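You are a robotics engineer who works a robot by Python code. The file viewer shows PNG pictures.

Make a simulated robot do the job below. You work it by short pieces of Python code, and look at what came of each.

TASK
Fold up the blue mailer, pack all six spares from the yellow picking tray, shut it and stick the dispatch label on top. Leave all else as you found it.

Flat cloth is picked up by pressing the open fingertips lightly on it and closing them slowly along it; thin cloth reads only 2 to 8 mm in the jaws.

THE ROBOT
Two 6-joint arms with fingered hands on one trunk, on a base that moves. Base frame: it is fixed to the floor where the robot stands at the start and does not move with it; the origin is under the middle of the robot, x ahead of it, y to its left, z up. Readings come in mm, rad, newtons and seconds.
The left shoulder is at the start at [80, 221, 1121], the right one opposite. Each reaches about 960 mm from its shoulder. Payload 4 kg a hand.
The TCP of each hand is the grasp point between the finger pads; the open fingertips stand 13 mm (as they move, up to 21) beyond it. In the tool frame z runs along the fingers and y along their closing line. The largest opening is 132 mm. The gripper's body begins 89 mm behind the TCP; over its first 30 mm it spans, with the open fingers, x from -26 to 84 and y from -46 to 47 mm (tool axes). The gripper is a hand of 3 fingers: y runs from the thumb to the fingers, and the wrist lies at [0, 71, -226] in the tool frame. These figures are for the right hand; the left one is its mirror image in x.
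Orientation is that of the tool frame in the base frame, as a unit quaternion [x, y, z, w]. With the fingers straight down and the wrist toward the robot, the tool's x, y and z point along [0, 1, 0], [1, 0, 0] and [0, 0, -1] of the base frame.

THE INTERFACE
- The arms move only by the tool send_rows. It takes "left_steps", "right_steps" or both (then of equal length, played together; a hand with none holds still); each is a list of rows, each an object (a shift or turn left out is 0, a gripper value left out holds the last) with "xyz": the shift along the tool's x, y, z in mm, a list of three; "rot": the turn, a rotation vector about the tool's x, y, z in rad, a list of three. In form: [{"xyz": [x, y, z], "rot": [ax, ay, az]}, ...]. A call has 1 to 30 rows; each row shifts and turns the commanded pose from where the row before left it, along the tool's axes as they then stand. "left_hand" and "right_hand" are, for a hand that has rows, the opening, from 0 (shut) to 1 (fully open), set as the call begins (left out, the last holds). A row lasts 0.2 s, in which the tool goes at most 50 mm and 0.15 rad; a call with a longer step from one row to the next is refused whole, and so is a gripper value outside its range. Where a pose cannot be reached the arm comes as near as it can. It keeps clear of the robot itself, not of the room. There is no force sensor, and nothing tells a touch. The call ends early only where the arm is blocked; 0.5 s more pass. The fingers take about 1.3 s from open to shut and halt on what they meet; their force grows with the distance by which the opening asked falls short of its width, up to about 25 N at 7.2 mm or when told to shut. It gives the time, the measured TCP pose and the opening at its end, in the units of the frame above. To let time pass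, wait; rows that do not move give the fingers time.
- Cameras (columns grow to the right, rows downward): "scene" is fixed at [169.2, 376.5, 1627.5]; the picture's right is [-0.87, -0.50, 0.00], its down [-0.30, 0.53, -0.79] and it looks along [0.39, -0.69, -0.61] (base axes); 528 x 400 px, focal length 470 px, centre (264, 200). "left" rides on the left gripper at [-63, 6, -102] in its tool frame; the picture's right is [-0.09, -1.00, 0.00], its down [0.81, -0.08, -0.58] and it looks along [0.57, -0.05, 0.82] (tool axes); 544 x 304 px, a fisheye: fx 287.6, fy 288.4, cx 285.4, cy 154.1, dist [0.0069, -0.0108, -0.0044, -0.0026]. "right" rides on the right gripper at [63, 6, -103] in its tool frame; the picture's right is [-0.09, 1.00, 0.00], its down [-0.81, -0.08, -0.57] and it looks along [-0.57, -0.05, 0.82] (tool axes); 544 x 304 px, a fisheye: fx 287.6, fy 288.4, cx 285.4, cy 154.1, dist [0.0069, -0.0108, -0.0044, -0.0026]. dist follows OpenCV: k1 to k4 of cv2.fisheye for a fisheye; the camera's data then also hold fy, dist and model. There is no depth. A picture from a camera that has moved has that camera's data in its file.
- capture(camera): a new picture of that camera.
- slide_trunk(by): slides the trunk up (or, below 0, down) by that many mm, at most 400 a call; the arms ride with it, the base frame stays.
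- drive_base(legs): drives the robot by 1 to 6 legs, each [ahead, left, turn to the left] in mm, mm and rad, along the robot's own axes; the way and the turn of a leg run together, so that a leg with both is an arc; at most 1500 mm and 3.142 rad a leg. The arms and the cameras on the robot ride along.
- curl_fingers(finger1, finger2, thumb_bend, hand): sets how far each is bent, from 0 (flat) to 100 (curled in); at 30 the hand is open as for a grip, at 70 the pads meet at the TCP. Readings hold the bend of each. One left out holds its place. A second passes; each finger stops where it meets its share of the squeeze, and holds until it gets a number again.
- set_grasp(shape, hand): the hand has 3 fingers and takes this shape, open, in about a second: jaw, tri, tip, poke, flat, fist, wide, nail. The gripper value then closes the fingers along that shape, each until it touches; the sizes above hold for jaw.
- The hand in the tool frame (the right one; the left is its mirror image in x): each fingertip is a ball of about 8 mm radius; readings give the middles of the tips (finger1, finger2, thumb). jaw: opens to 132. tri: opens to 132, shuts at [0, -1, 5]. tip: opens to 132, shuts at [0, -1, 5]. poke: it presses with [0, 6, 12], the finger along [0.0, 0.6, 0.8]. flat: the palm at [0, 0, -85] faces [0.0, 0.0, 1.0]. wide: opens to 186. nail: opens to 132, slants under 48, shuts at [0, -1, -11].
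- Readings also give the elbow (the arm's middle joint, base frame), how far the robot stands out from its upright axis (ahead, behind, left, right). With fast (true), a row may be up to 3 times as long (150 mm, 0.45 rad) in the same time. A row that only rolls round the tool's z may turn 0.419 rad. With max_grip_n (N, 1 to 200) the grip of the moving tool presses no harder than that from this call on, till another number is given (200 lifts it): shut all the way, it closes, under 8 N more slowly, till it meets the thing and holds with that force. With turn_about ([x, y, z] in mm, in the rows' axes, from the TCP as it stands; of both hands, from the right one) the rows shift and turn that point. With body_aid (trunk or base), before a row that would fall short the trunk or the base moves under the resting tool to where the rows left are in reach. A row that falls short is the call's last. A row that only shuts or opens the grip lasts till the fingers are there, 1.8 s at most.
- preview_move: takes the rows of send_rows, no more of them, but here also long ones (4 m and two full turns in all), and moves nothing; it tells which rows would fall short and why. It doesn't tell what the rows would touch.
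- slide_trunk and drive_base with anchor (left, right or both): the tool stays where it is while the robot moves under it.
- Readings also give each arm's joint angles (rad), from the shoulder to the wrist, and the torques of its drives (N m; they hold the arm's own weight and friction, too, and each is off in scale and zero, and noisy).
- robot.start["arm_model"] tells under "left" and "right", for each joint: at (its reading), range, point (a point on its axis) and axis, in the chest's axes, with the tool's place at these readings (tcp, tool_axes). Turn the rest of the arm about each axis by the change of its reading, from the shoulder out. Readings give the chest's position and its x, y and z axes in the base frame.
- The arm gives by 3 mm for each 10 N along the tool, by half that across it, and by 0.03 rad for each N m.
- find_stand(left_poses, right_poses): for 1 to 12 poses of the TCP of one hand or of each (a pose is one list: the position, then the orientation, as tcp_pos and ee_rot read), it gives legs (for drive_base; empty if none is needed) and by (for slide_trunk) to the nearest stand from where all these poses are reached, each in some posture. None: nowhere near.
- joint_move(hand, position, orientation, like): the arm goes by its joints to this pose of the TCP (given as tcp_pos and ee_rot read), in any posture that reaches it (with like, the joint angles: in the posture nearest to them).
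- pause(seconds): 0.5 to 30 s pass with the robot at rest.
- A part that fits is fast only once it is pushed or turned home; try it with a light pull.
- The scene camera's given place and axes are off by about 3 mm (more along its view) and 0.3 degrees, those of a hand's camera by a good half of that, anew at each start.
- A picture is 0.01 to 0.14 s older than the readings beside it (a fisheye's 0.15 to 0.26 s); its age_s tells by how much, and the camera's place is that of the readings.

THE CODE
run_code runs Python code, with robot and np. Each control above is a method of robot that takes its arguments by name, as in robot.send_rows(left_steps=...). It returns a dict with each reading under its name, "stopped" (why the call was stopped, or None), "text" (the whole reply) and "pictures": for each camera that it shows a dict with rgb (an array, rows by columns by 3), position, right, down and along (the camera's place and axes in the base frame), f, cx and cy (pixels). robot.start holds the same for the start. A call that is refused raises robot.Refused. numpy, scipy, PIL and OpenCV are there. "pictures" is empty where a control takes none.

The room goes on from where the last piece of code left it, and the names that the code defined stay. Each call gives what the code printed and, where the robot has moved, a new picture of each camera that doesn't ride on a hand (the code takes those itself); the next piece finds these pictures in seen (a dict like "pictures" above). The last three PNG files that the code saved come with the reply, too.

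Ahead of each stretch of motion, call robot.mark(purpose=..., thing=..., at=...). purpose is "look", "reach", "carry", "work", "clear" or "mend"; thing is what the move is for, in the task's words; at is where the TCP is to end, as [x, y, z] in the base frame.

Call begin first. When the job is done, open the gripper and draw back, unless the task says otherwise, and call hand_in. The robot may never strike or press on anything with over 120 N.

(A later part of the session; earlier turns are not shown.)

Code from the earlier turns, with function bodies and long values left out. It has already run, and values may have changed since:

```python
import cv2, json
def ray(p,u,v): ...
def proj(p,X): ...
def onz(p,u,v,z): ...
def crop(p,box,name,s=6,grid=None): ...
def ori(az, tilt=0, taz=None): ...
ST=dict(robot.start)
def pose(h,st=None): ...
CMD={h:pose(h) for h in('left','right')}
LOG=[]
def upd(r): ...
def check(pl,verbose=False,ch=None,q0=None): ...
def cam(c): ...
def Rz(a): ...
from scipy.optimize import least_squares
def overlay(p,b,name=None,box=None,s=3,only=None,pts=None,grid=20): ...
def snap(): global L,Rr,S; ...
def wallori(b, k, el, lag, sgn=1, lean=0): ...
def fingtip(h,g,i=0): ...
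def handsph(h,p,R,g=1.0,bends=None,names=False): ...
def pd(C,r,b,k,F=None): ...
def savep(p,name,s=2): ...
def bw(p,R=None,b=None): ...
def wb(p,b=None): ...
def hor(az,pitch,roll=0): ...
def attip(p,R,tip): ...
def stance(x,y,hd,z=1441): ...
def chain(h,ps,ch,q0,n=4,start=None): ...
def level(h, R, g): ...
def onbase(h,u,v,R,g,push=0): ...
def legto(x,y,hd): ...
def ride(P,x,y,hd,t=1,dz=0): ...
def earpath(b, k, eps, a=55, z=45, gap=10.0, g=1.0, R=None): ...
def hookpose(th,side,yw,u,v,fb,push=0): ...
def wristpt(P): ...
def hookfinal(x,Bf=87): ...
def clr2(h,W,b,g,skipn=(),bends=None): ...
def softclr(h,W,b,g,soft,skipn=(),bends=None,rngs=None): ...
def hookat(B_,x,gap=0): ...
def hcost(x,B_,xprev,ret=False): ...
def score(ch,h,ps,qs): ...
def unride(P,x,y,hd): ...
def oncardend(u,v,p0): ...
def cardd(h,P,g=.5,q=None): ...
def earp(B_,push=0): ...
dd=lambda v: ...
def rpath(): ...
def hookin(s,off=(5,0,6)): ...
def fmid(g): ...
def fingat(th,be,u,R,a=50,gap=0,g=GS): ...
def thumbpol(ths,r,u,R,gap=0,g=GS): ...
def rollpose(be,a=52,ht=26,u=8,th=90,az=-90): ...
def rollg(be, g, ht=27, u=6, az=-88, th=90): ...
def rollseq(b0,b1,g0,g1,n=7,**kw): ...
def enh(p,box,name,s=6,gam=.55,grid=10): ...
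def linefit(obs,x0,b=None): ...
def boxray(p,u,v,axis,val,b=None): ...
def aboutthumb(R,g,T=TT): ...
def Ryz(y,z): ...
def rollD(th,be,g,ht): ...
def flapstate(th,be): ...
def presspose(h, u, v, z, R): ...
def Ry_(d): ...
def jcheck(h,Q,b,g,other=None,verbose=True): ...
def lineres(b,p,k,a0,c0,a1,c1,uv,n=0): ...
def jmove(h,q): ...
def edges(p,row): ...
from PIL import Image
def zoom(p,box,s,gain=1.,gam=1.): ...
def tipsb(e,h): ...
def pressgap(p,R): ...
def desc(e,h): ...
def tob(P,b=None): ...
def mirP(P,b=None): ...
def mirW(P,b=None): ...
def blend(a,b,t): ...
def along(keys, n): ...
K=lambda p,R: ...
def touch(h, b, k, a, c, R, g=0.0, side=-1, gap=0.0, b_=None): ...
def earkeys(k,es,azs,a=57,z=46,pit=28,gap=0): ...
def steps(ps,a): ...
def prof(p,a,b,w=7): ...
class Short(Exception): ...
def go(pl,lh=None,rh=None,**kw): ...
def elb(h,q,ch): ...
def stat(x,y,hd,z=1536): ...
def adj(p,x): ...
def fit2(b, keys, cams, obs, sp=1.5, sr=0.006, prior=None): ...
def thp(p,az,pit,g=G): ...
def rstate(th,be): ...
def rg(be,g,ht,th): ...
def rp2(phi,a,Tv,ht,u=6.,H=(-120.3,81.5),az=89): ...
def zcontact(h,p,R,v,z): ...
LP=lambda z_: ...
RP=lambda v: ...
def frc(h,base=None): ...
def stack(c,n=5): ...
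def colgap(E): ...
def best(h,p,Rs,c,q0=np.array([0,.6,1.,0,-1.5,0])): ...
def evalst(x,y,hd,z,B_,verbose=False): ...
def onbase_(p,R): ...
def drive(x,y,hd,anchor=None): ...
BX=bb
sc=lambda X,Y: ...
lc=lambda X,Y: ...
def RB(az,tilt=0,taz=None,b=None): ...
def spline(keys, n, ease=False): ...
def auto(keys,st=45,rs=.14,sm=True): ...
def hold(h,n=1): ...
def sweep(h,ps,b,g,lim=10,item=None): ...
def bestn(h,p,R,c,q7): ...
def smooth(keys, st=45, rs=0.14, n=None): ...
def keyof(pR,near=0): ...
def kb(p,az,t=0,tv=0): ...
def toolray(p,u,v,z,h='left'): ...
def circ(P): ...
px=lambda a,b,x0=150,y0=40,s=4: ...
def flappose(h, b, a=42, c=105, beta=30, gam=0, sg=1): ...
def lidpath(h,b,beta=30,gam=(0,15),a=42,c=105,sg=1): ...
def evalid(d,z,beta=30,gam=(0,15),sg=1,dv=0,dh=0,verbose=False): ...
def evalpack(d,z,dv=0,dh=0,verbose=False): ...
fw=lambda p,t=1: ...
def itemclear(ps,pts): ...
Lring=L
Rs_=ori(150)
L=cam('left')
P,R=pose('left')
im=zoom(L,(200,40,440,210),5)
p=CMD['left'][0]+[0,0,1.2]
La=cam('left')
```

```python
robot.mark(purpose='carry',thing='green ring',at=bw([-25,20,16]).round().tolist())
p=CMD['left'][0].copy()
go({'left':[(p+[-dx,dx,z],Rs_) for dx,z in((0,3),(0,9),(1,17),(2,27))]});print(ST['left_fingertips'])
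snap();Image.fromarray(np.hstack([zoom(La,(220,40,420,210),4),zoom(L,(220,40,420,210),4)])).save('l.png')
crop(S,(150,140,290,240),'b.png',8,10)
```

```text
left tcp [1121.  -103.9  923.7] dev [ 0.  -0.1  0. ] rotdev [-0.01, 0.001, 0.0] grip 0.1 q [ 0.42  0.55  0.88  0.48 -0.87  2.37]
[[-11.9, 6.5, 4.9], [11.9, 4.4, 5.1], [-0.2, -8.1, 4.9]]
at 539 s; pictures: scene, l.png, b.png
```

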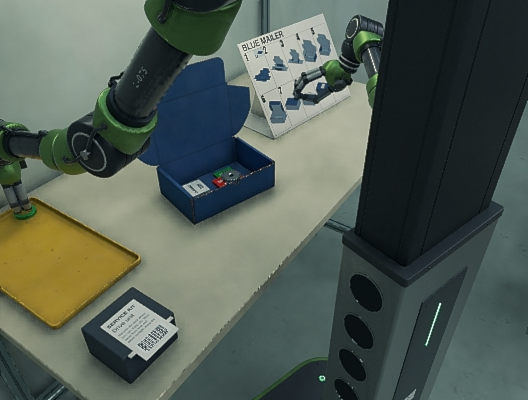

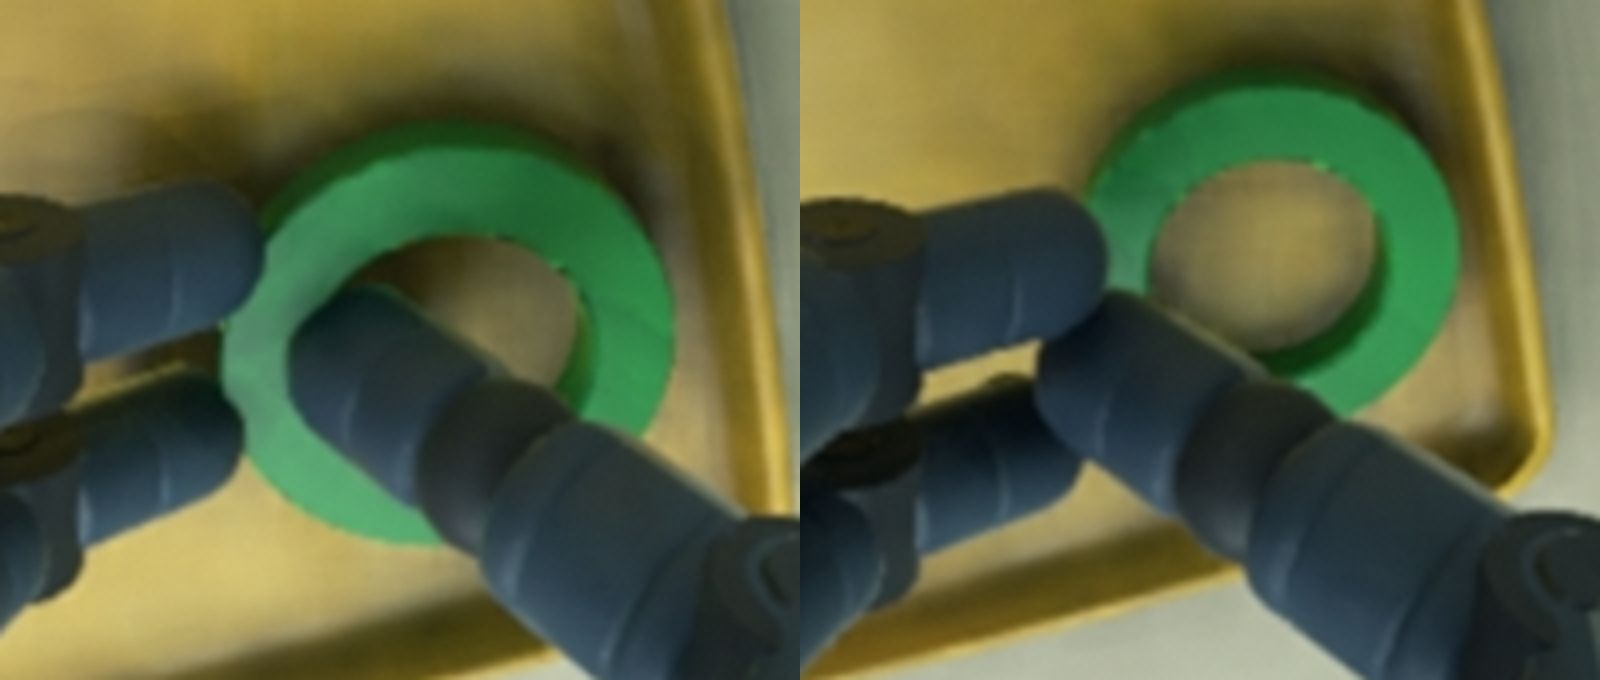

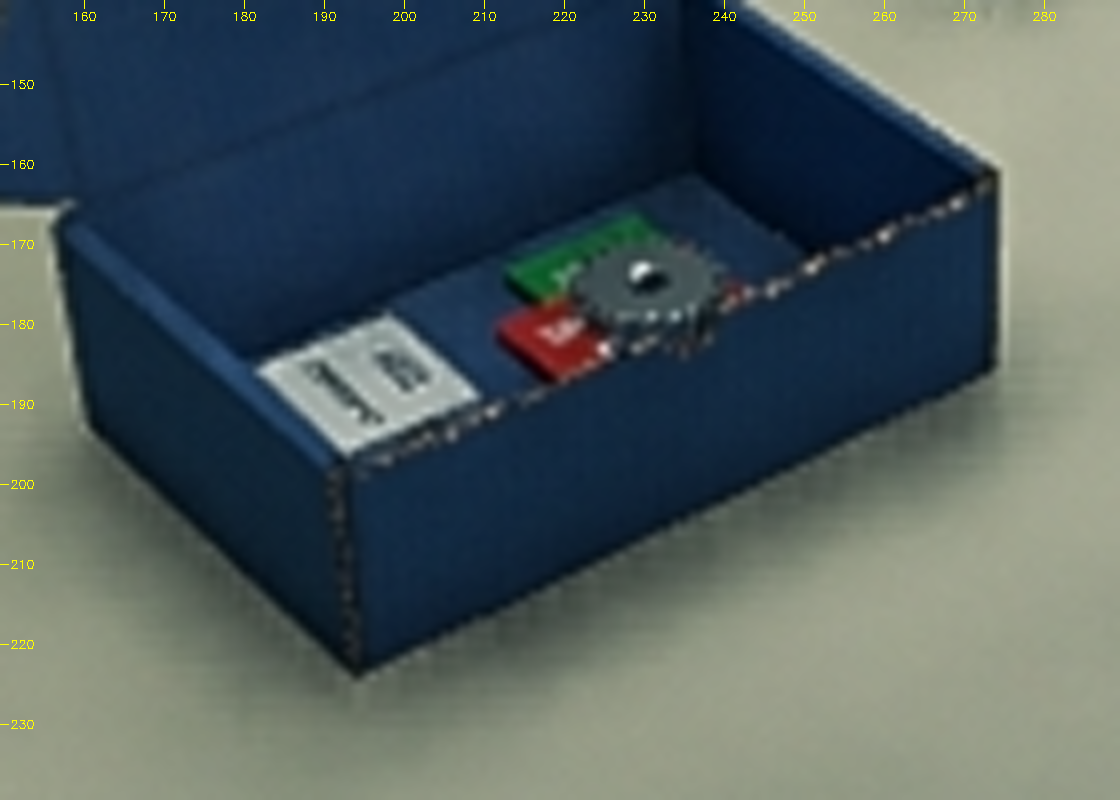

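```python
robot.mark(purpose='mend',thing='green ring',at=[1125,-106,892])
p=CMD['left'][0].copy();go({'left':[(p+[0,0,8],Rs_)]})
r=upd(robot.set_grasp(shape='nail',hand='left'));print(ST['left_fingertips'],ST['left_bend'],ST['left_grip_width'])
go(hold('left'),lh=.15,max_grip_n=5);print(ST['left_fingertips'],ST['left_bend'],ST['left_grip_width'])
snap();Image.fromarray(zoom(L,(100,0,500,304),3)).save('l.png');crop(S,(0,130,100,240),'b.png',9,10)
```

```text
left tcp [1119.1 -104.5  931.3] dev [-1.9 -0.7 -0.4] rotdev [-0.01, 0.001, 0.0] grip 0.1 q [ 0.41  0.54  0.92  0.47 -0.9   2.39]
[[-12.7, 67.2, 8.3], [11.8, 71.1, 7.2], [0.2, -70.2, 5.4]] [34.0, 32.0, 31.0] 130.6
left tcp [1119.  -104.6  931.2] dev [-2.  -0.8 -0.5] rotdev [-0.01, 0.001, 0.0] grip 19.5 q [ 0.41  0.54  0.92  0.47 -0.9   2.39]
[[-12.3, 18.3, -11.3], [12.2, 17.9, -11.5], [-0.5, -19.2, -11.8]] [70.0, 70.0, 49.0] 19.5
at 544 s; pictures: scene, l.png, b.png
```

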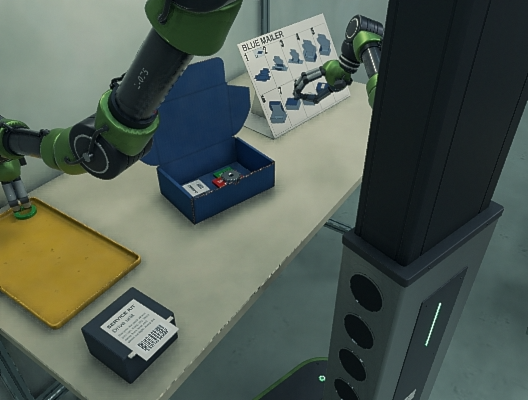

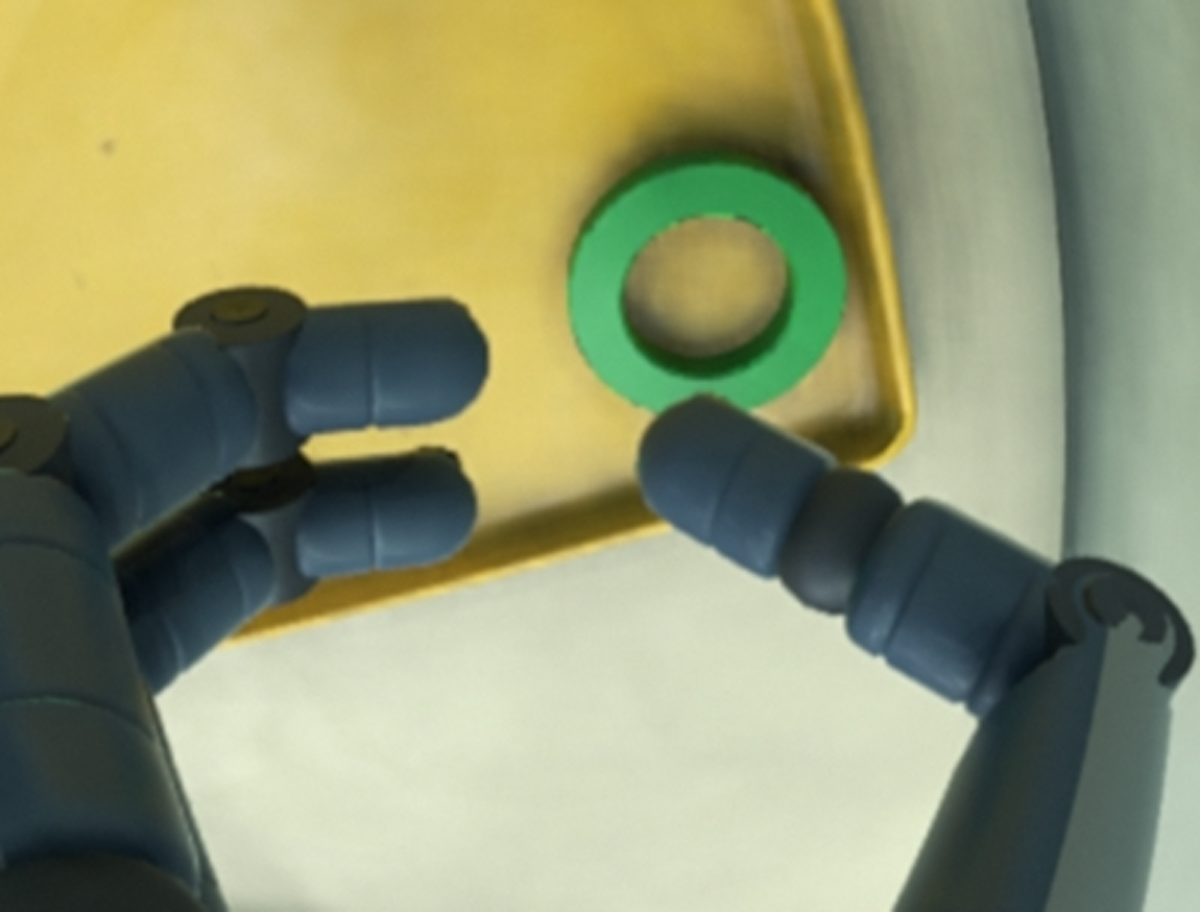

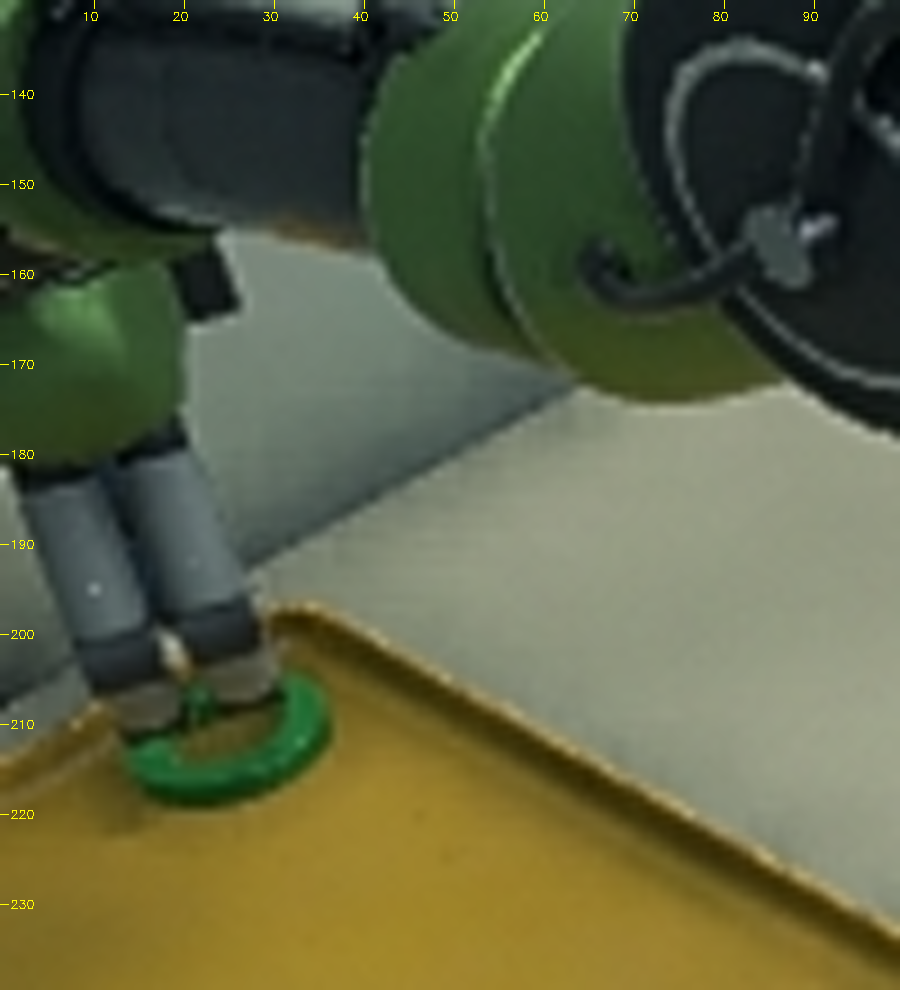

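```python
def toolx(p,u,v,x,h='left'):
    P,R=pose(h);o,d=ray(p,u,v);o=(o-P)@R;d=d@R;return o+d*(x-o[0])/d[0]
for nm,(a,b_),xs in(('f1 DIP',(240,312),(-21,-23)),('f1 PIP',(-5,432),(-22,-24)),('th DIP',(840,540),(0,-9)),('th PIP',(1105,600),(-10,-12))):
    print(nm,[toolx(L,100+a/3-.5,b_/3-.5,x).round(1) for x in xs])
crop(Lring,(410,50,530,170),'a.png',8,10);crop(L,(280,40,400,150),'b.png',8,10)
```

```text
f1 DIP [array([-21. ,  38.9, -16.8]), array([-23. ,  37.4, -20.8])]
f1 PIP [array([-22. ,  54.8, -45.1]), array([-24. ,  52.5, -47.9])]
th DIP [array([  0. , -34.4, -23.4]), array([ -9. , -28.5, -34.7])]
th PIP [array([-10. , -59.2, -44.1]), array([-12. , -56.7, -46.3])]
at 544 s; pictures: a.png, b.png
```

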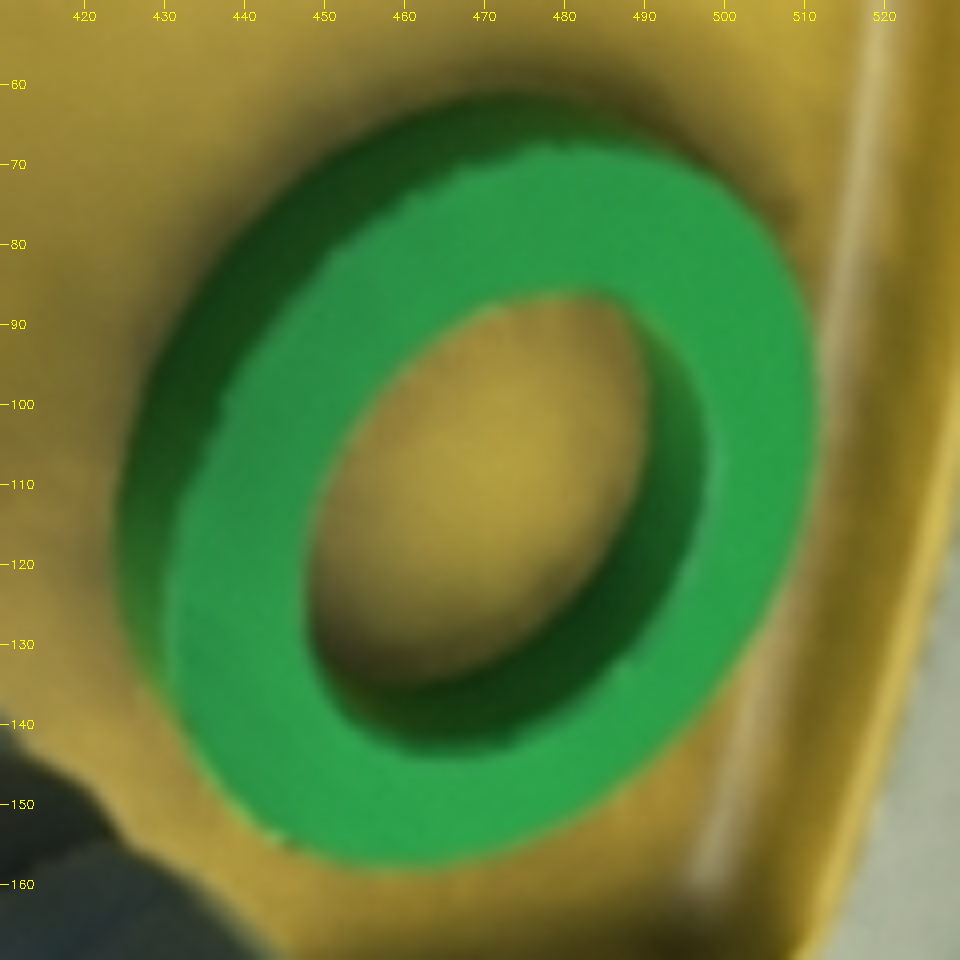

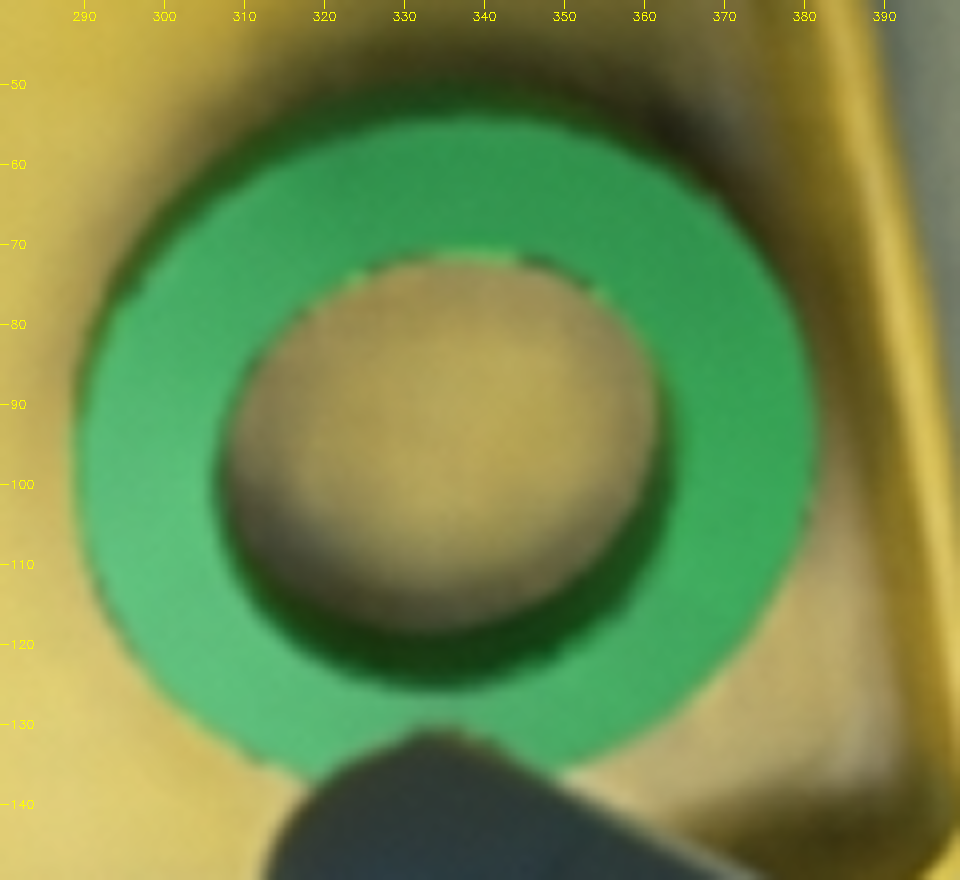

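```python
def fitring(p,x0,y0,s,to,ti,bo,bi,zf=884.4):
    f=lambda a:[(x0+u/s-.5,y0+v/s-.5) for u,v in a]
    def res(x):
        r=[]
        for pts,z,R_ in((to,zf+x[4],x[2]),(ti,zf+x[4],x[3]),(bo,zf,x[2]),(bi,zf,x[3])):
            r+=[np.linalg.norm(onz(p,u,v,z)[:2]-x[:2])-R_ for u,v in f(pts)]
        return r
    c=onz(p,*f(ti)[0],zf);s_=least_squares(res,[c[0],c[1],25,15,8]);print(s_.x.round(1),np.abs(s_.fun).max().round(2));return s_.x
fitring(Lring,410,50,8,[(570,143),(330,260),(220,410),(165,620),(260,830),(410,871),(700,730),(822,410),(730,190)],[(570,290),(400,375),(304,580),(445,760),(630,660),(710,460)],[(510,93),(290,185),(150,385),(113,540)],[(420,685),(560,605),(650,420)])
RC=fitring(L,280,40,8,[(470,114),(230,195),(75,440),(170,685),(690,705),(820,430),(700,190)],[(470,255),(213,470),(435,692),(680,450)],[(450,82),(250,150)],[(430,630),(570,580),(660,420)])
P,R=pose('left');print((np.r_[RC[:2],892]-P)@R)
```

```text
[1138.1 -113.5   25.5   16.     8.1] 0.8
[1143.6 -115.7   25.5   16.1    8.2] 0.69
[ -3.1  -26.71  39.28]
at 544 s; pictures: none, as the robot has not moved
```

```python
tq=ST['left_joint torques']
go({'left':[(np.array([1122.3,-102.8,z]),Rs_) for z in(915,900,891,885,881)]});print(ST['left_fingertips'],ST['left_joint torques'],tq)
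La=cam('left');Image.fromarray(zoom(La,(180,60,440,250),5)).save('l.png')
```

```text
left tcp [1123.8 -102.3  882.2] dev [1.5 0.5 1.2] rotdev [-0.01, -0.003, 0.003] grip 19.7 q [ 0.42  0.63  0.61  0.58 -0.7   2.23]
[[-12.1, 18.3, -10.9], [12.2, 17.9, -11.5], [-0.5, -19.2, -11.8]] [0.33, 17.44, 1.11, 5.95, 0.31, 0.21, -0.12] [0.23, 17.92, 0.25, 7.55, 0.22, 0.41, -0.05]
at 545 s; pictures: scene, l.png
```

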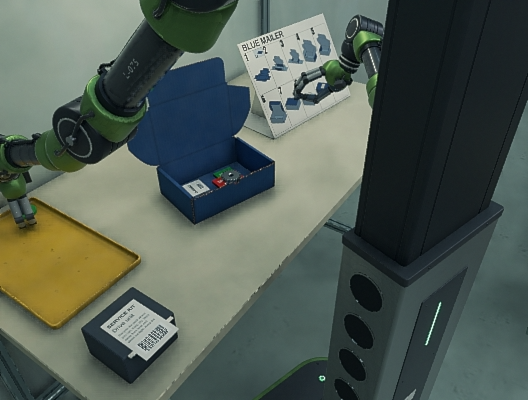

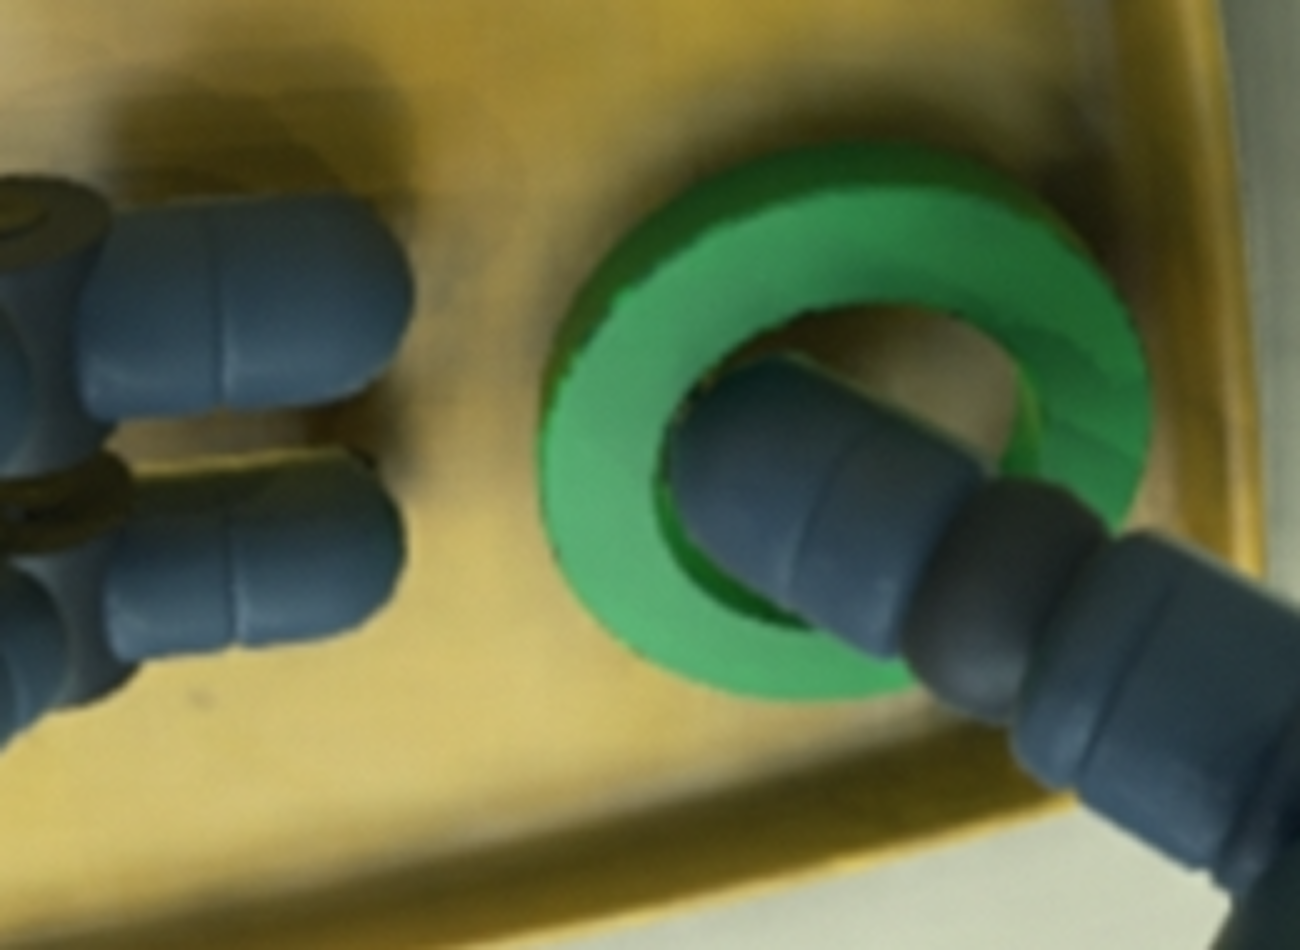

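```python
p=CMD['left'][0]+[0,0,-.7];go({'left':[(p,Rs_)]*9},lh=0,max_grip_n=5);print(ST['left_fingertips'],ST['left_joint torques'])
La=cam('left');Image.fromarray(zoom(La,(180,60,440,250),5)).save('l.png')
```

```text
left tcp [1122.6 -103.   881. ] dev [ 0.3 -0.2  0.7] rotdev [-0.013, 0.002, 0.0] grip 5.1 q [ 0.42  0.64  0.6   0.58 -0.7   2.23]
[[-11.7, 10.9, -10.4], [13.1, 10.5, -10.8], [0.0, -11.0, -12.9]] [0.71, 16.85, 0.97, 5.89, 0.01, 0.15, -0.08]
at 548 s; pictures: scene, l.png
```

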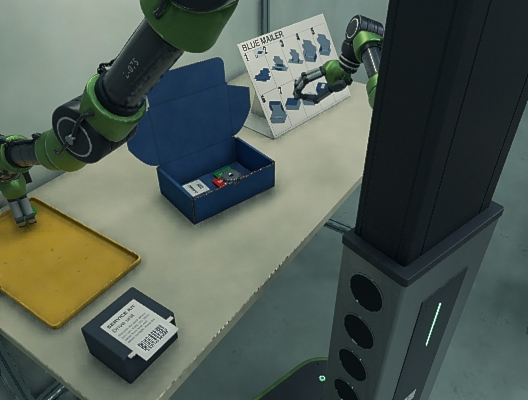

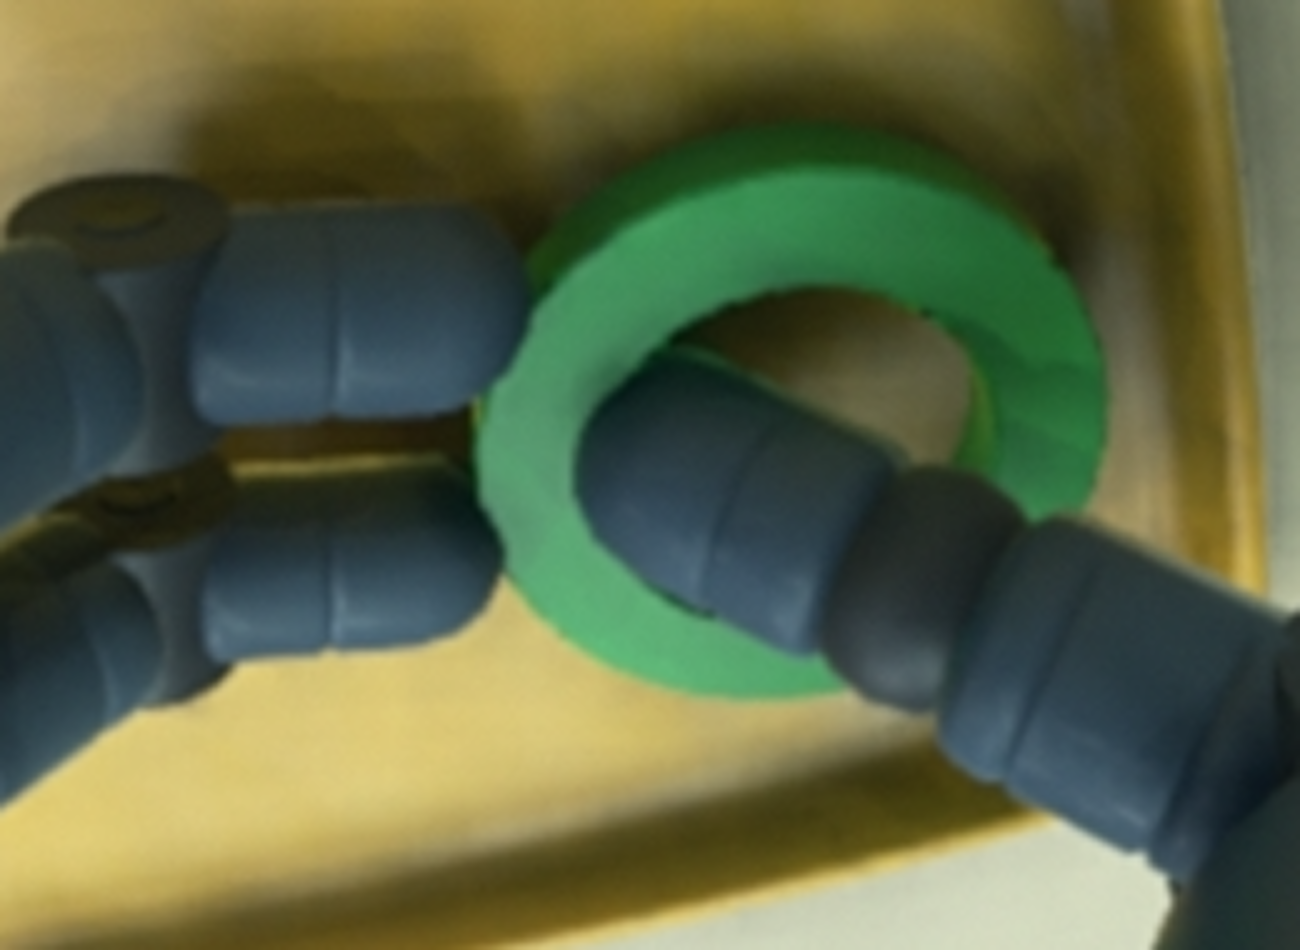

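```python
p=CMD['left'][0].copy()
go({'left':[(p+[0,0,z],Rs_) for z in(6,14,22)]});print(ST['left_fingertips'])
snap();Image.fromarray(np.hstack([zoom(La,(200,40,440,240),4),zoom(L,(200,40,440,240),4)])).save('l.png')
```

```text
left tcp [1121.1 -102.   903. ] dev [-1.2  0.8  0.7] rotdev [-0.013, 0.002, 0.0] grip 4.5 q [ 0.42  0.58  0.76  0.52 -0.8   2.31]
[[-11.7, 10.9, -10.4], [13.1, 10.5, -10.8], [-0.3, -11.7, -12.1]]
at 549 s; pictures: scene, l.png
```

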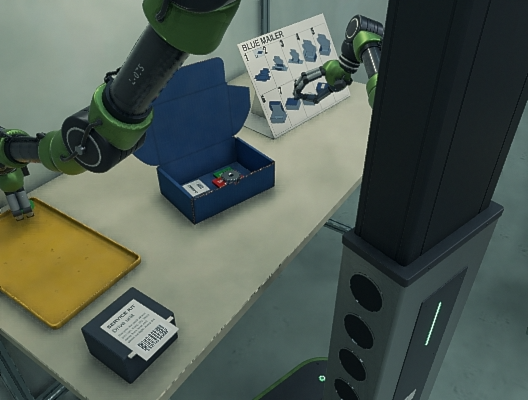

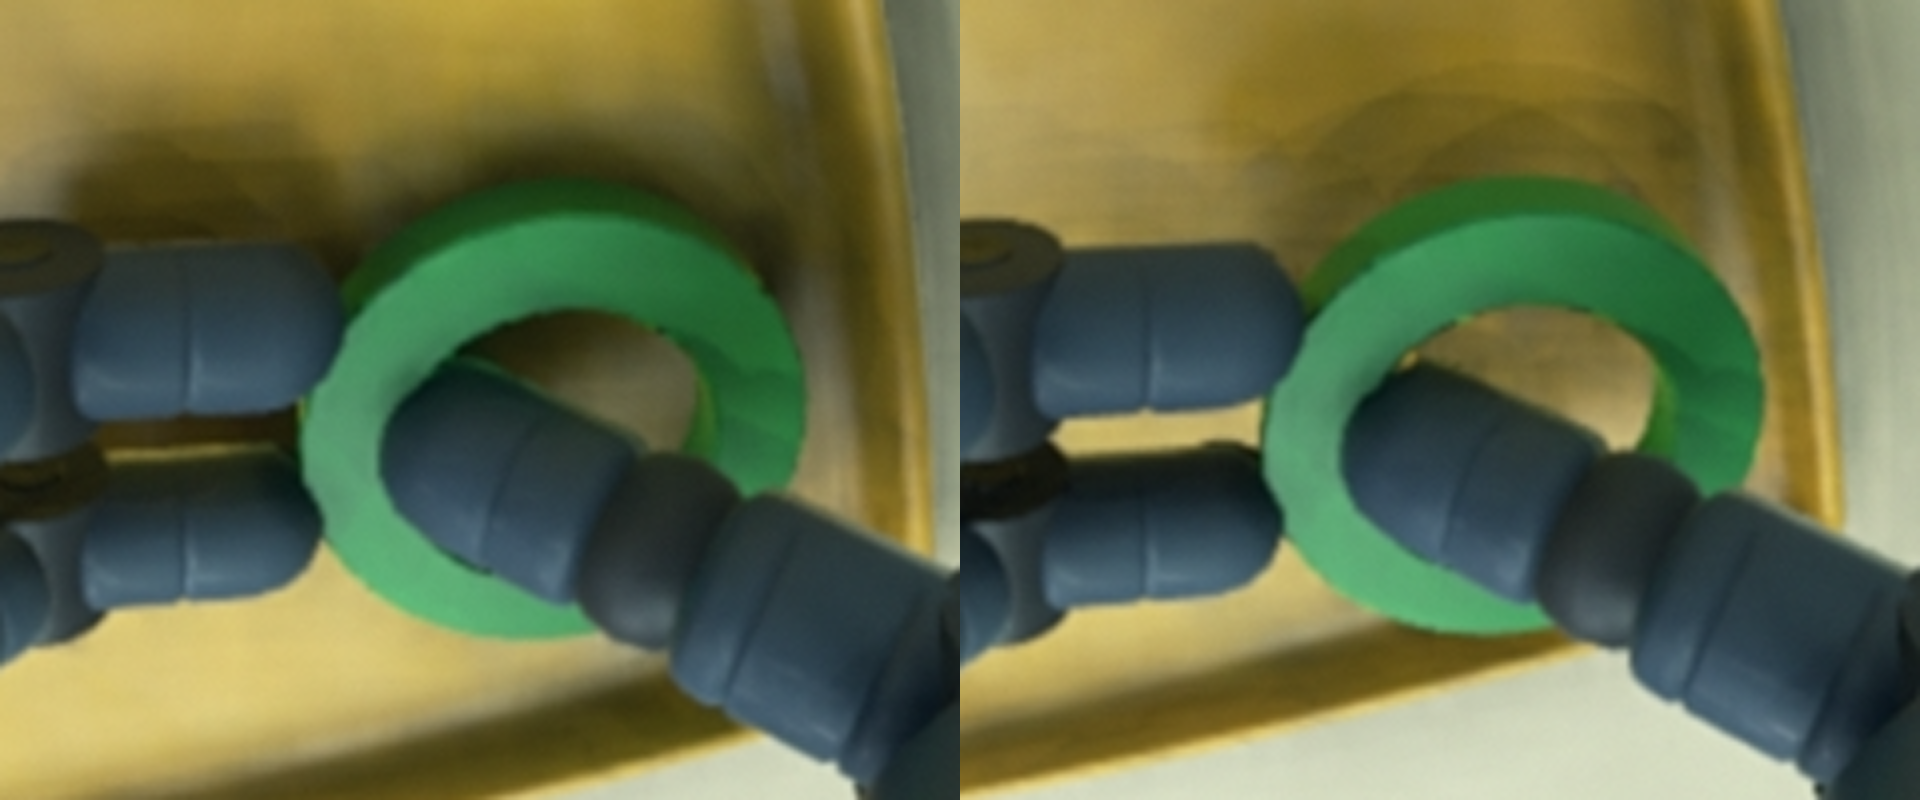

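```python
L0=L;upd(robot.pause(seconds=1.5));L=cam('left');print(ST['left_grip_width'],ST['left_fingertips'])
Image.fromarray(np.hstack([zoom(L0,(250,70,420,210),5),zoom(L,(250,70,420,210),5)])).save('l.png')
for p_ in(L0,L):
    a=p_['rgb'].astype(float);m=(a[...,1]>a[...,0]*1.35)&(a[...,1]>a[...,2]*1.25);m[:60]=0;m[220:]=0;yy,xx=np.nonzero(m);print(m.sum(),xx.mean(),yy.mean(),xx.max(),xx.min())
```

```text
4.5 [[-11.7, 10.9, -10.4], [13.1, 10.5, -10.8], [-0.3, -11.7, -12.1]]
6166 333.45313006811546 130.30522218618228 400 157
6215 332.7971037811746 130.53563958165728 400 157
at 551 s; pictures: scene, l.png
```

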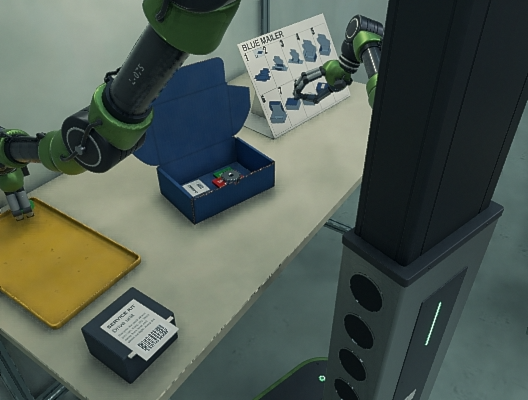

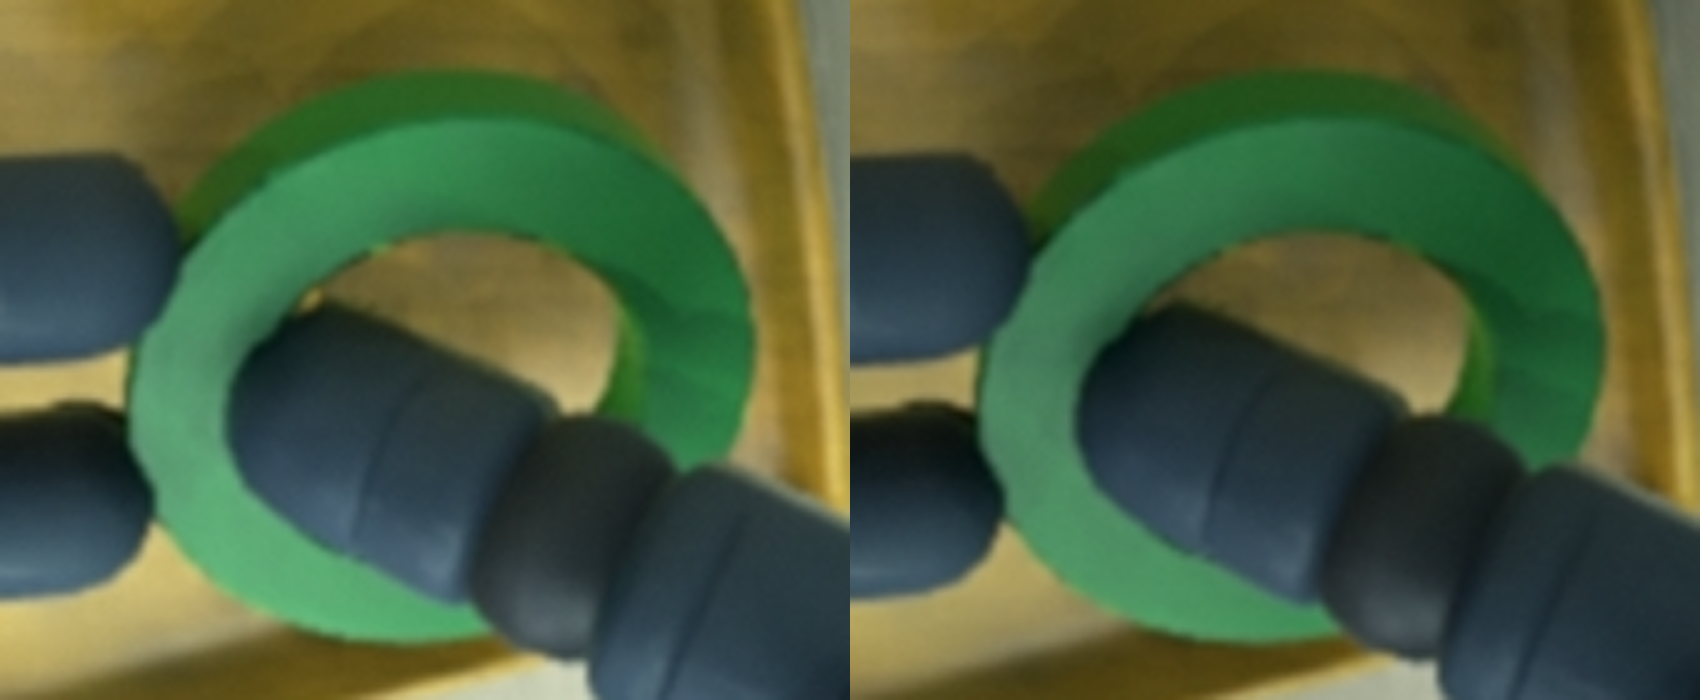

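```python
BX0=dict(BX);BX['x']+=-2.2;BX['y']+=-3.8
k=[keyof(CMD['left'],150),[1112,-110,950,150,0,0],[960,-180,990,130,0,0],kb([-10,160,112],130,2),kb([8,70,102],130,1),kb([15,54,70],130,0),kb([15,53,40],130,0),kb([15,53,24],130,0)]
ps=smooth(k,30,.1)+[(bw([15,53,15]),RB(130)),(bw([15,53,10.5]),RB(130))];print(len(ps),steps(ps,CMD['left']));check({'left':ps})
sweep('left',[(p+R@np.array([0,0,0.]),R) for p,R in ps],BX,.3,lim=12)
print(itemclear(ps,[(25*np.cos(a),-19+25*np.sin(a),z) for a in np.arange(0,6.3,.5) for z in(-12,-2)]))
```

```text
22 (np.float64(28.6), np.float64(0.075))
left rows 22 margin 0.47 err 0.1 jump 0.17 |q6|min 0.89 elbow zmin 1159 q [-0.31 -0.    1.56  0.43 -0.99  2.44]
19 [15. 53. 24.] ['base:f1tip 10i', 'SL:f1p 10i', 'IL:f1p 9o'] 0.0
20 [15. 53. 15.] ['base:f1tip 1i', 'lid:cam 12i', 'IL:f1p 9o', 'table:f1tip 3'] 0.0
21 [15. 53. 10.] ['base:f1tip -4i', 'lid:cam 11i', 'IL:f1p 9o', 'table:f1tip -1'] 0.0
(np.float64(30.1), 'B', 21)
at 551 s; pictures: none, as the robot has not moved
```

```python
robot.mark(purpose='carry',thing='green ring',at=ps[-1][0].round().tolist())
go({'left':ps});print(ST['left_fingertips'],wb(pose('left')[0]),ST['left_joint torques'])
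L=cam('left');Image.fromarray(zoom(L,(0,0,544,304),2)).save('l.png')
```

```text
left tcp [ 812.2 -396.1  897. ] dev [-2.6  0.   3.7] rotdev [-0.011, 0.002, 0.002] grip 4.5 q [-0.31 -0.01  1.58  0.43 -0.99  2.45]
[[-11.7, 10.9, -10.4], [11.1, 9.3, -11.5], [0.1, -11.2, -11.7]] [12.57 52.1  14.2 ] [1.17, 8.41, 1.04, 7.84, 0.29, 0.59, -0.1]
at 556 s; pictures: scene, l.png
```

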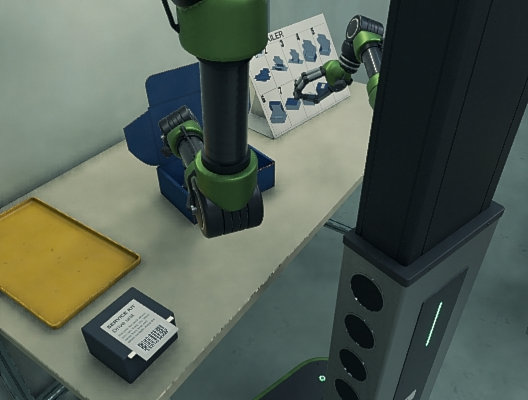

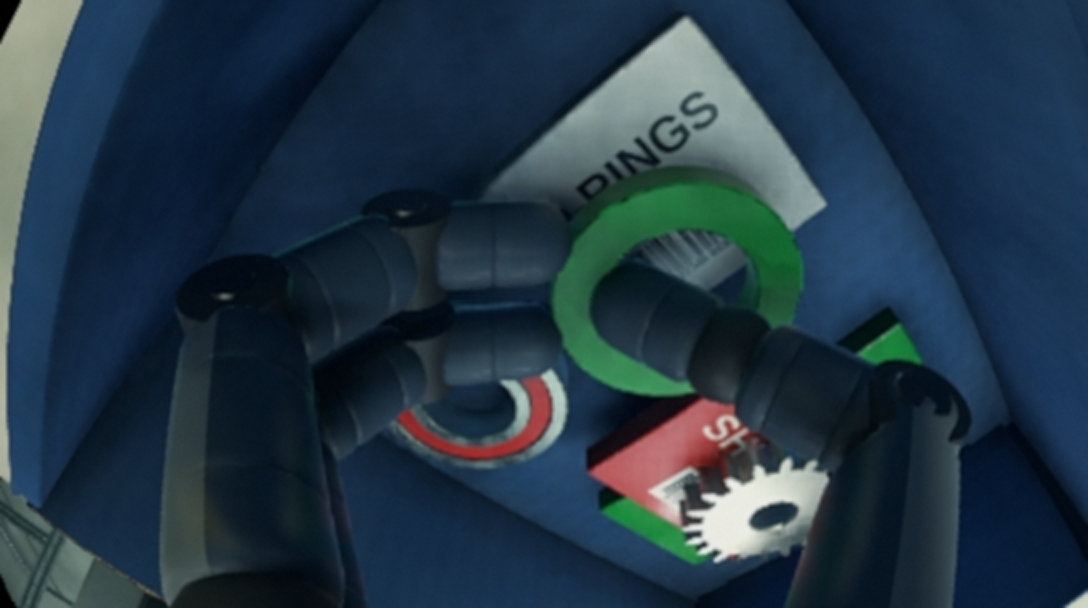

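```python
robot.mark(purpose='clear',thing='green ring',at=bw([0,50,110]).round().tolist())
p,R=CMD['left'];go({'left':[(p+[0,0,-.5],R)]*4},lh=.1,max_grip_n=10)
L0=cam('left')
go({'left':[(p+[0,0,6],R),(p+[0,0,22],R),(bw([12,52,65]),R),(bw([0,50,105]),R)]})
snap();Image.fromarray(np.vstack([zoom(L0,(0,0,544,304),2,1.4),zoom(L,(0,0,544,304),2,1.4)])).save('l.png')
```

```text
left tcp [ 812.4 -397.7  897. ] dev [-2.4 -1.6  4.2] rotdev [-0.012, 0.0, 0.002] grip 12.9 q [-0.31 -0.01  1.58  0.43 -0.99  2.45]
left tcp [ 797.8 -392.3  989.6] dev [-1.9  1.2  1.8] rotdev [-0.012, 0.0, 0.002] grip 13.0 q [-0.32 -0.04  1.89  0.37 -1.23  2.58]
at 559 s; pictures: scene, l.png
```

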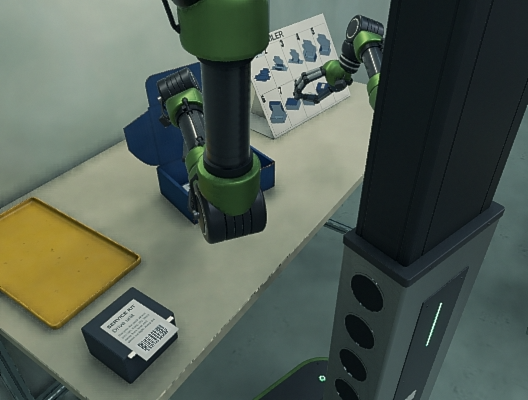

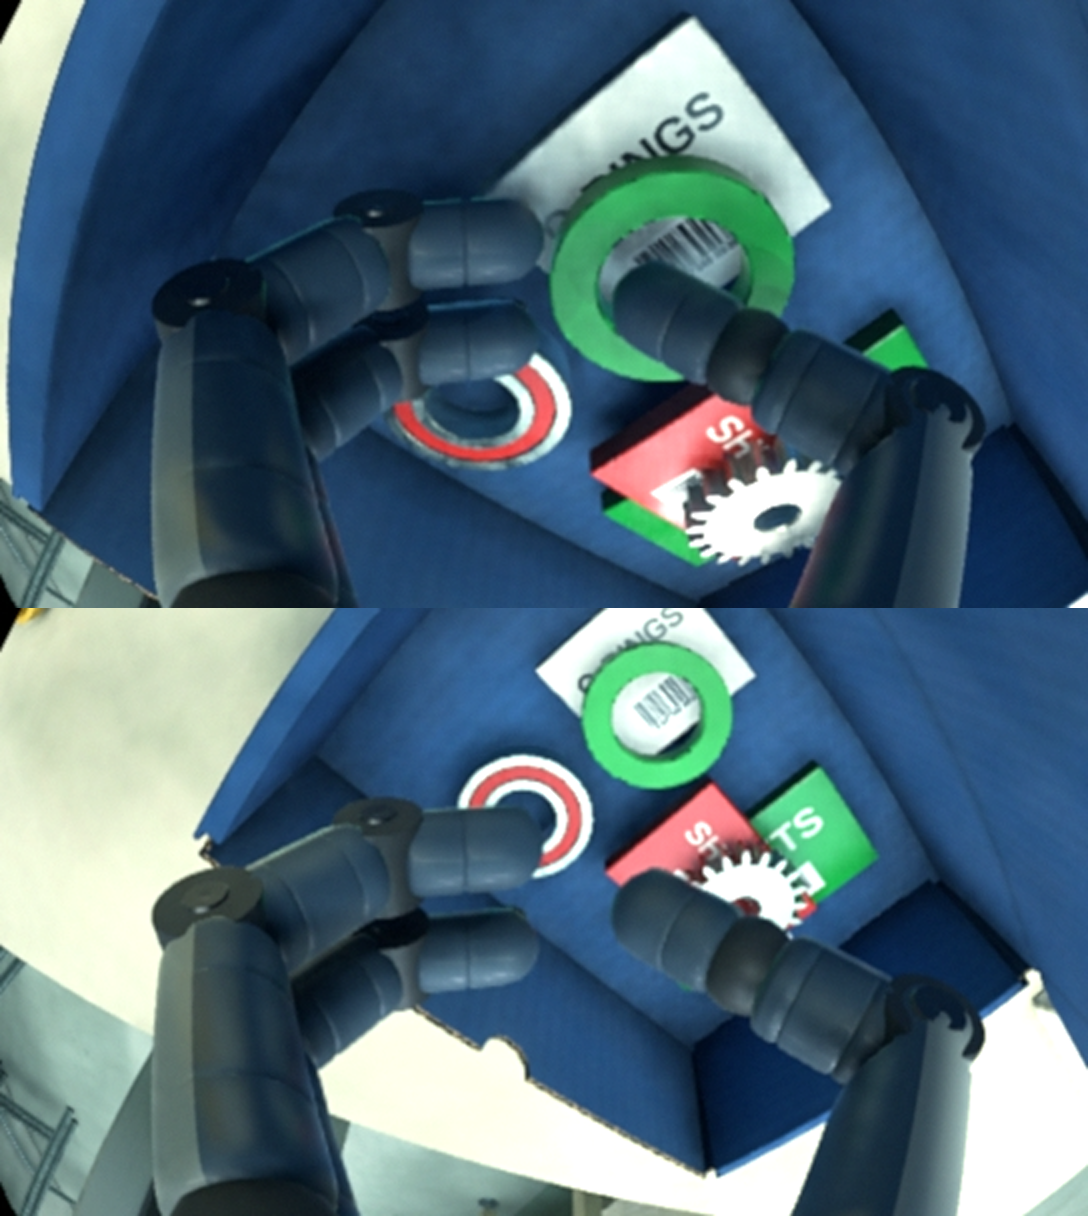

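```python
Lb=dict(L,rgb=(np.clip(L['rgb']/255.*1.3,0,1)**.8*255).astype(np.uint8))
overlay(Lb,BX,'a.png',(60,0,544,304),3,only=['base','F','B','SL','SR','IL','IR','lid'])
overlay(Rr,BX,'b.png',(100,0,544,304),3,only=['base','B','OR','lid','DR','T'])
overlay(S,BX,'c.png',(110,40,290,240),5,only=['base','F','B','OL','OR','lid','DL','DR','T'])
```

```text
at 559 s; pictures: a.png, b.png, c.png
```

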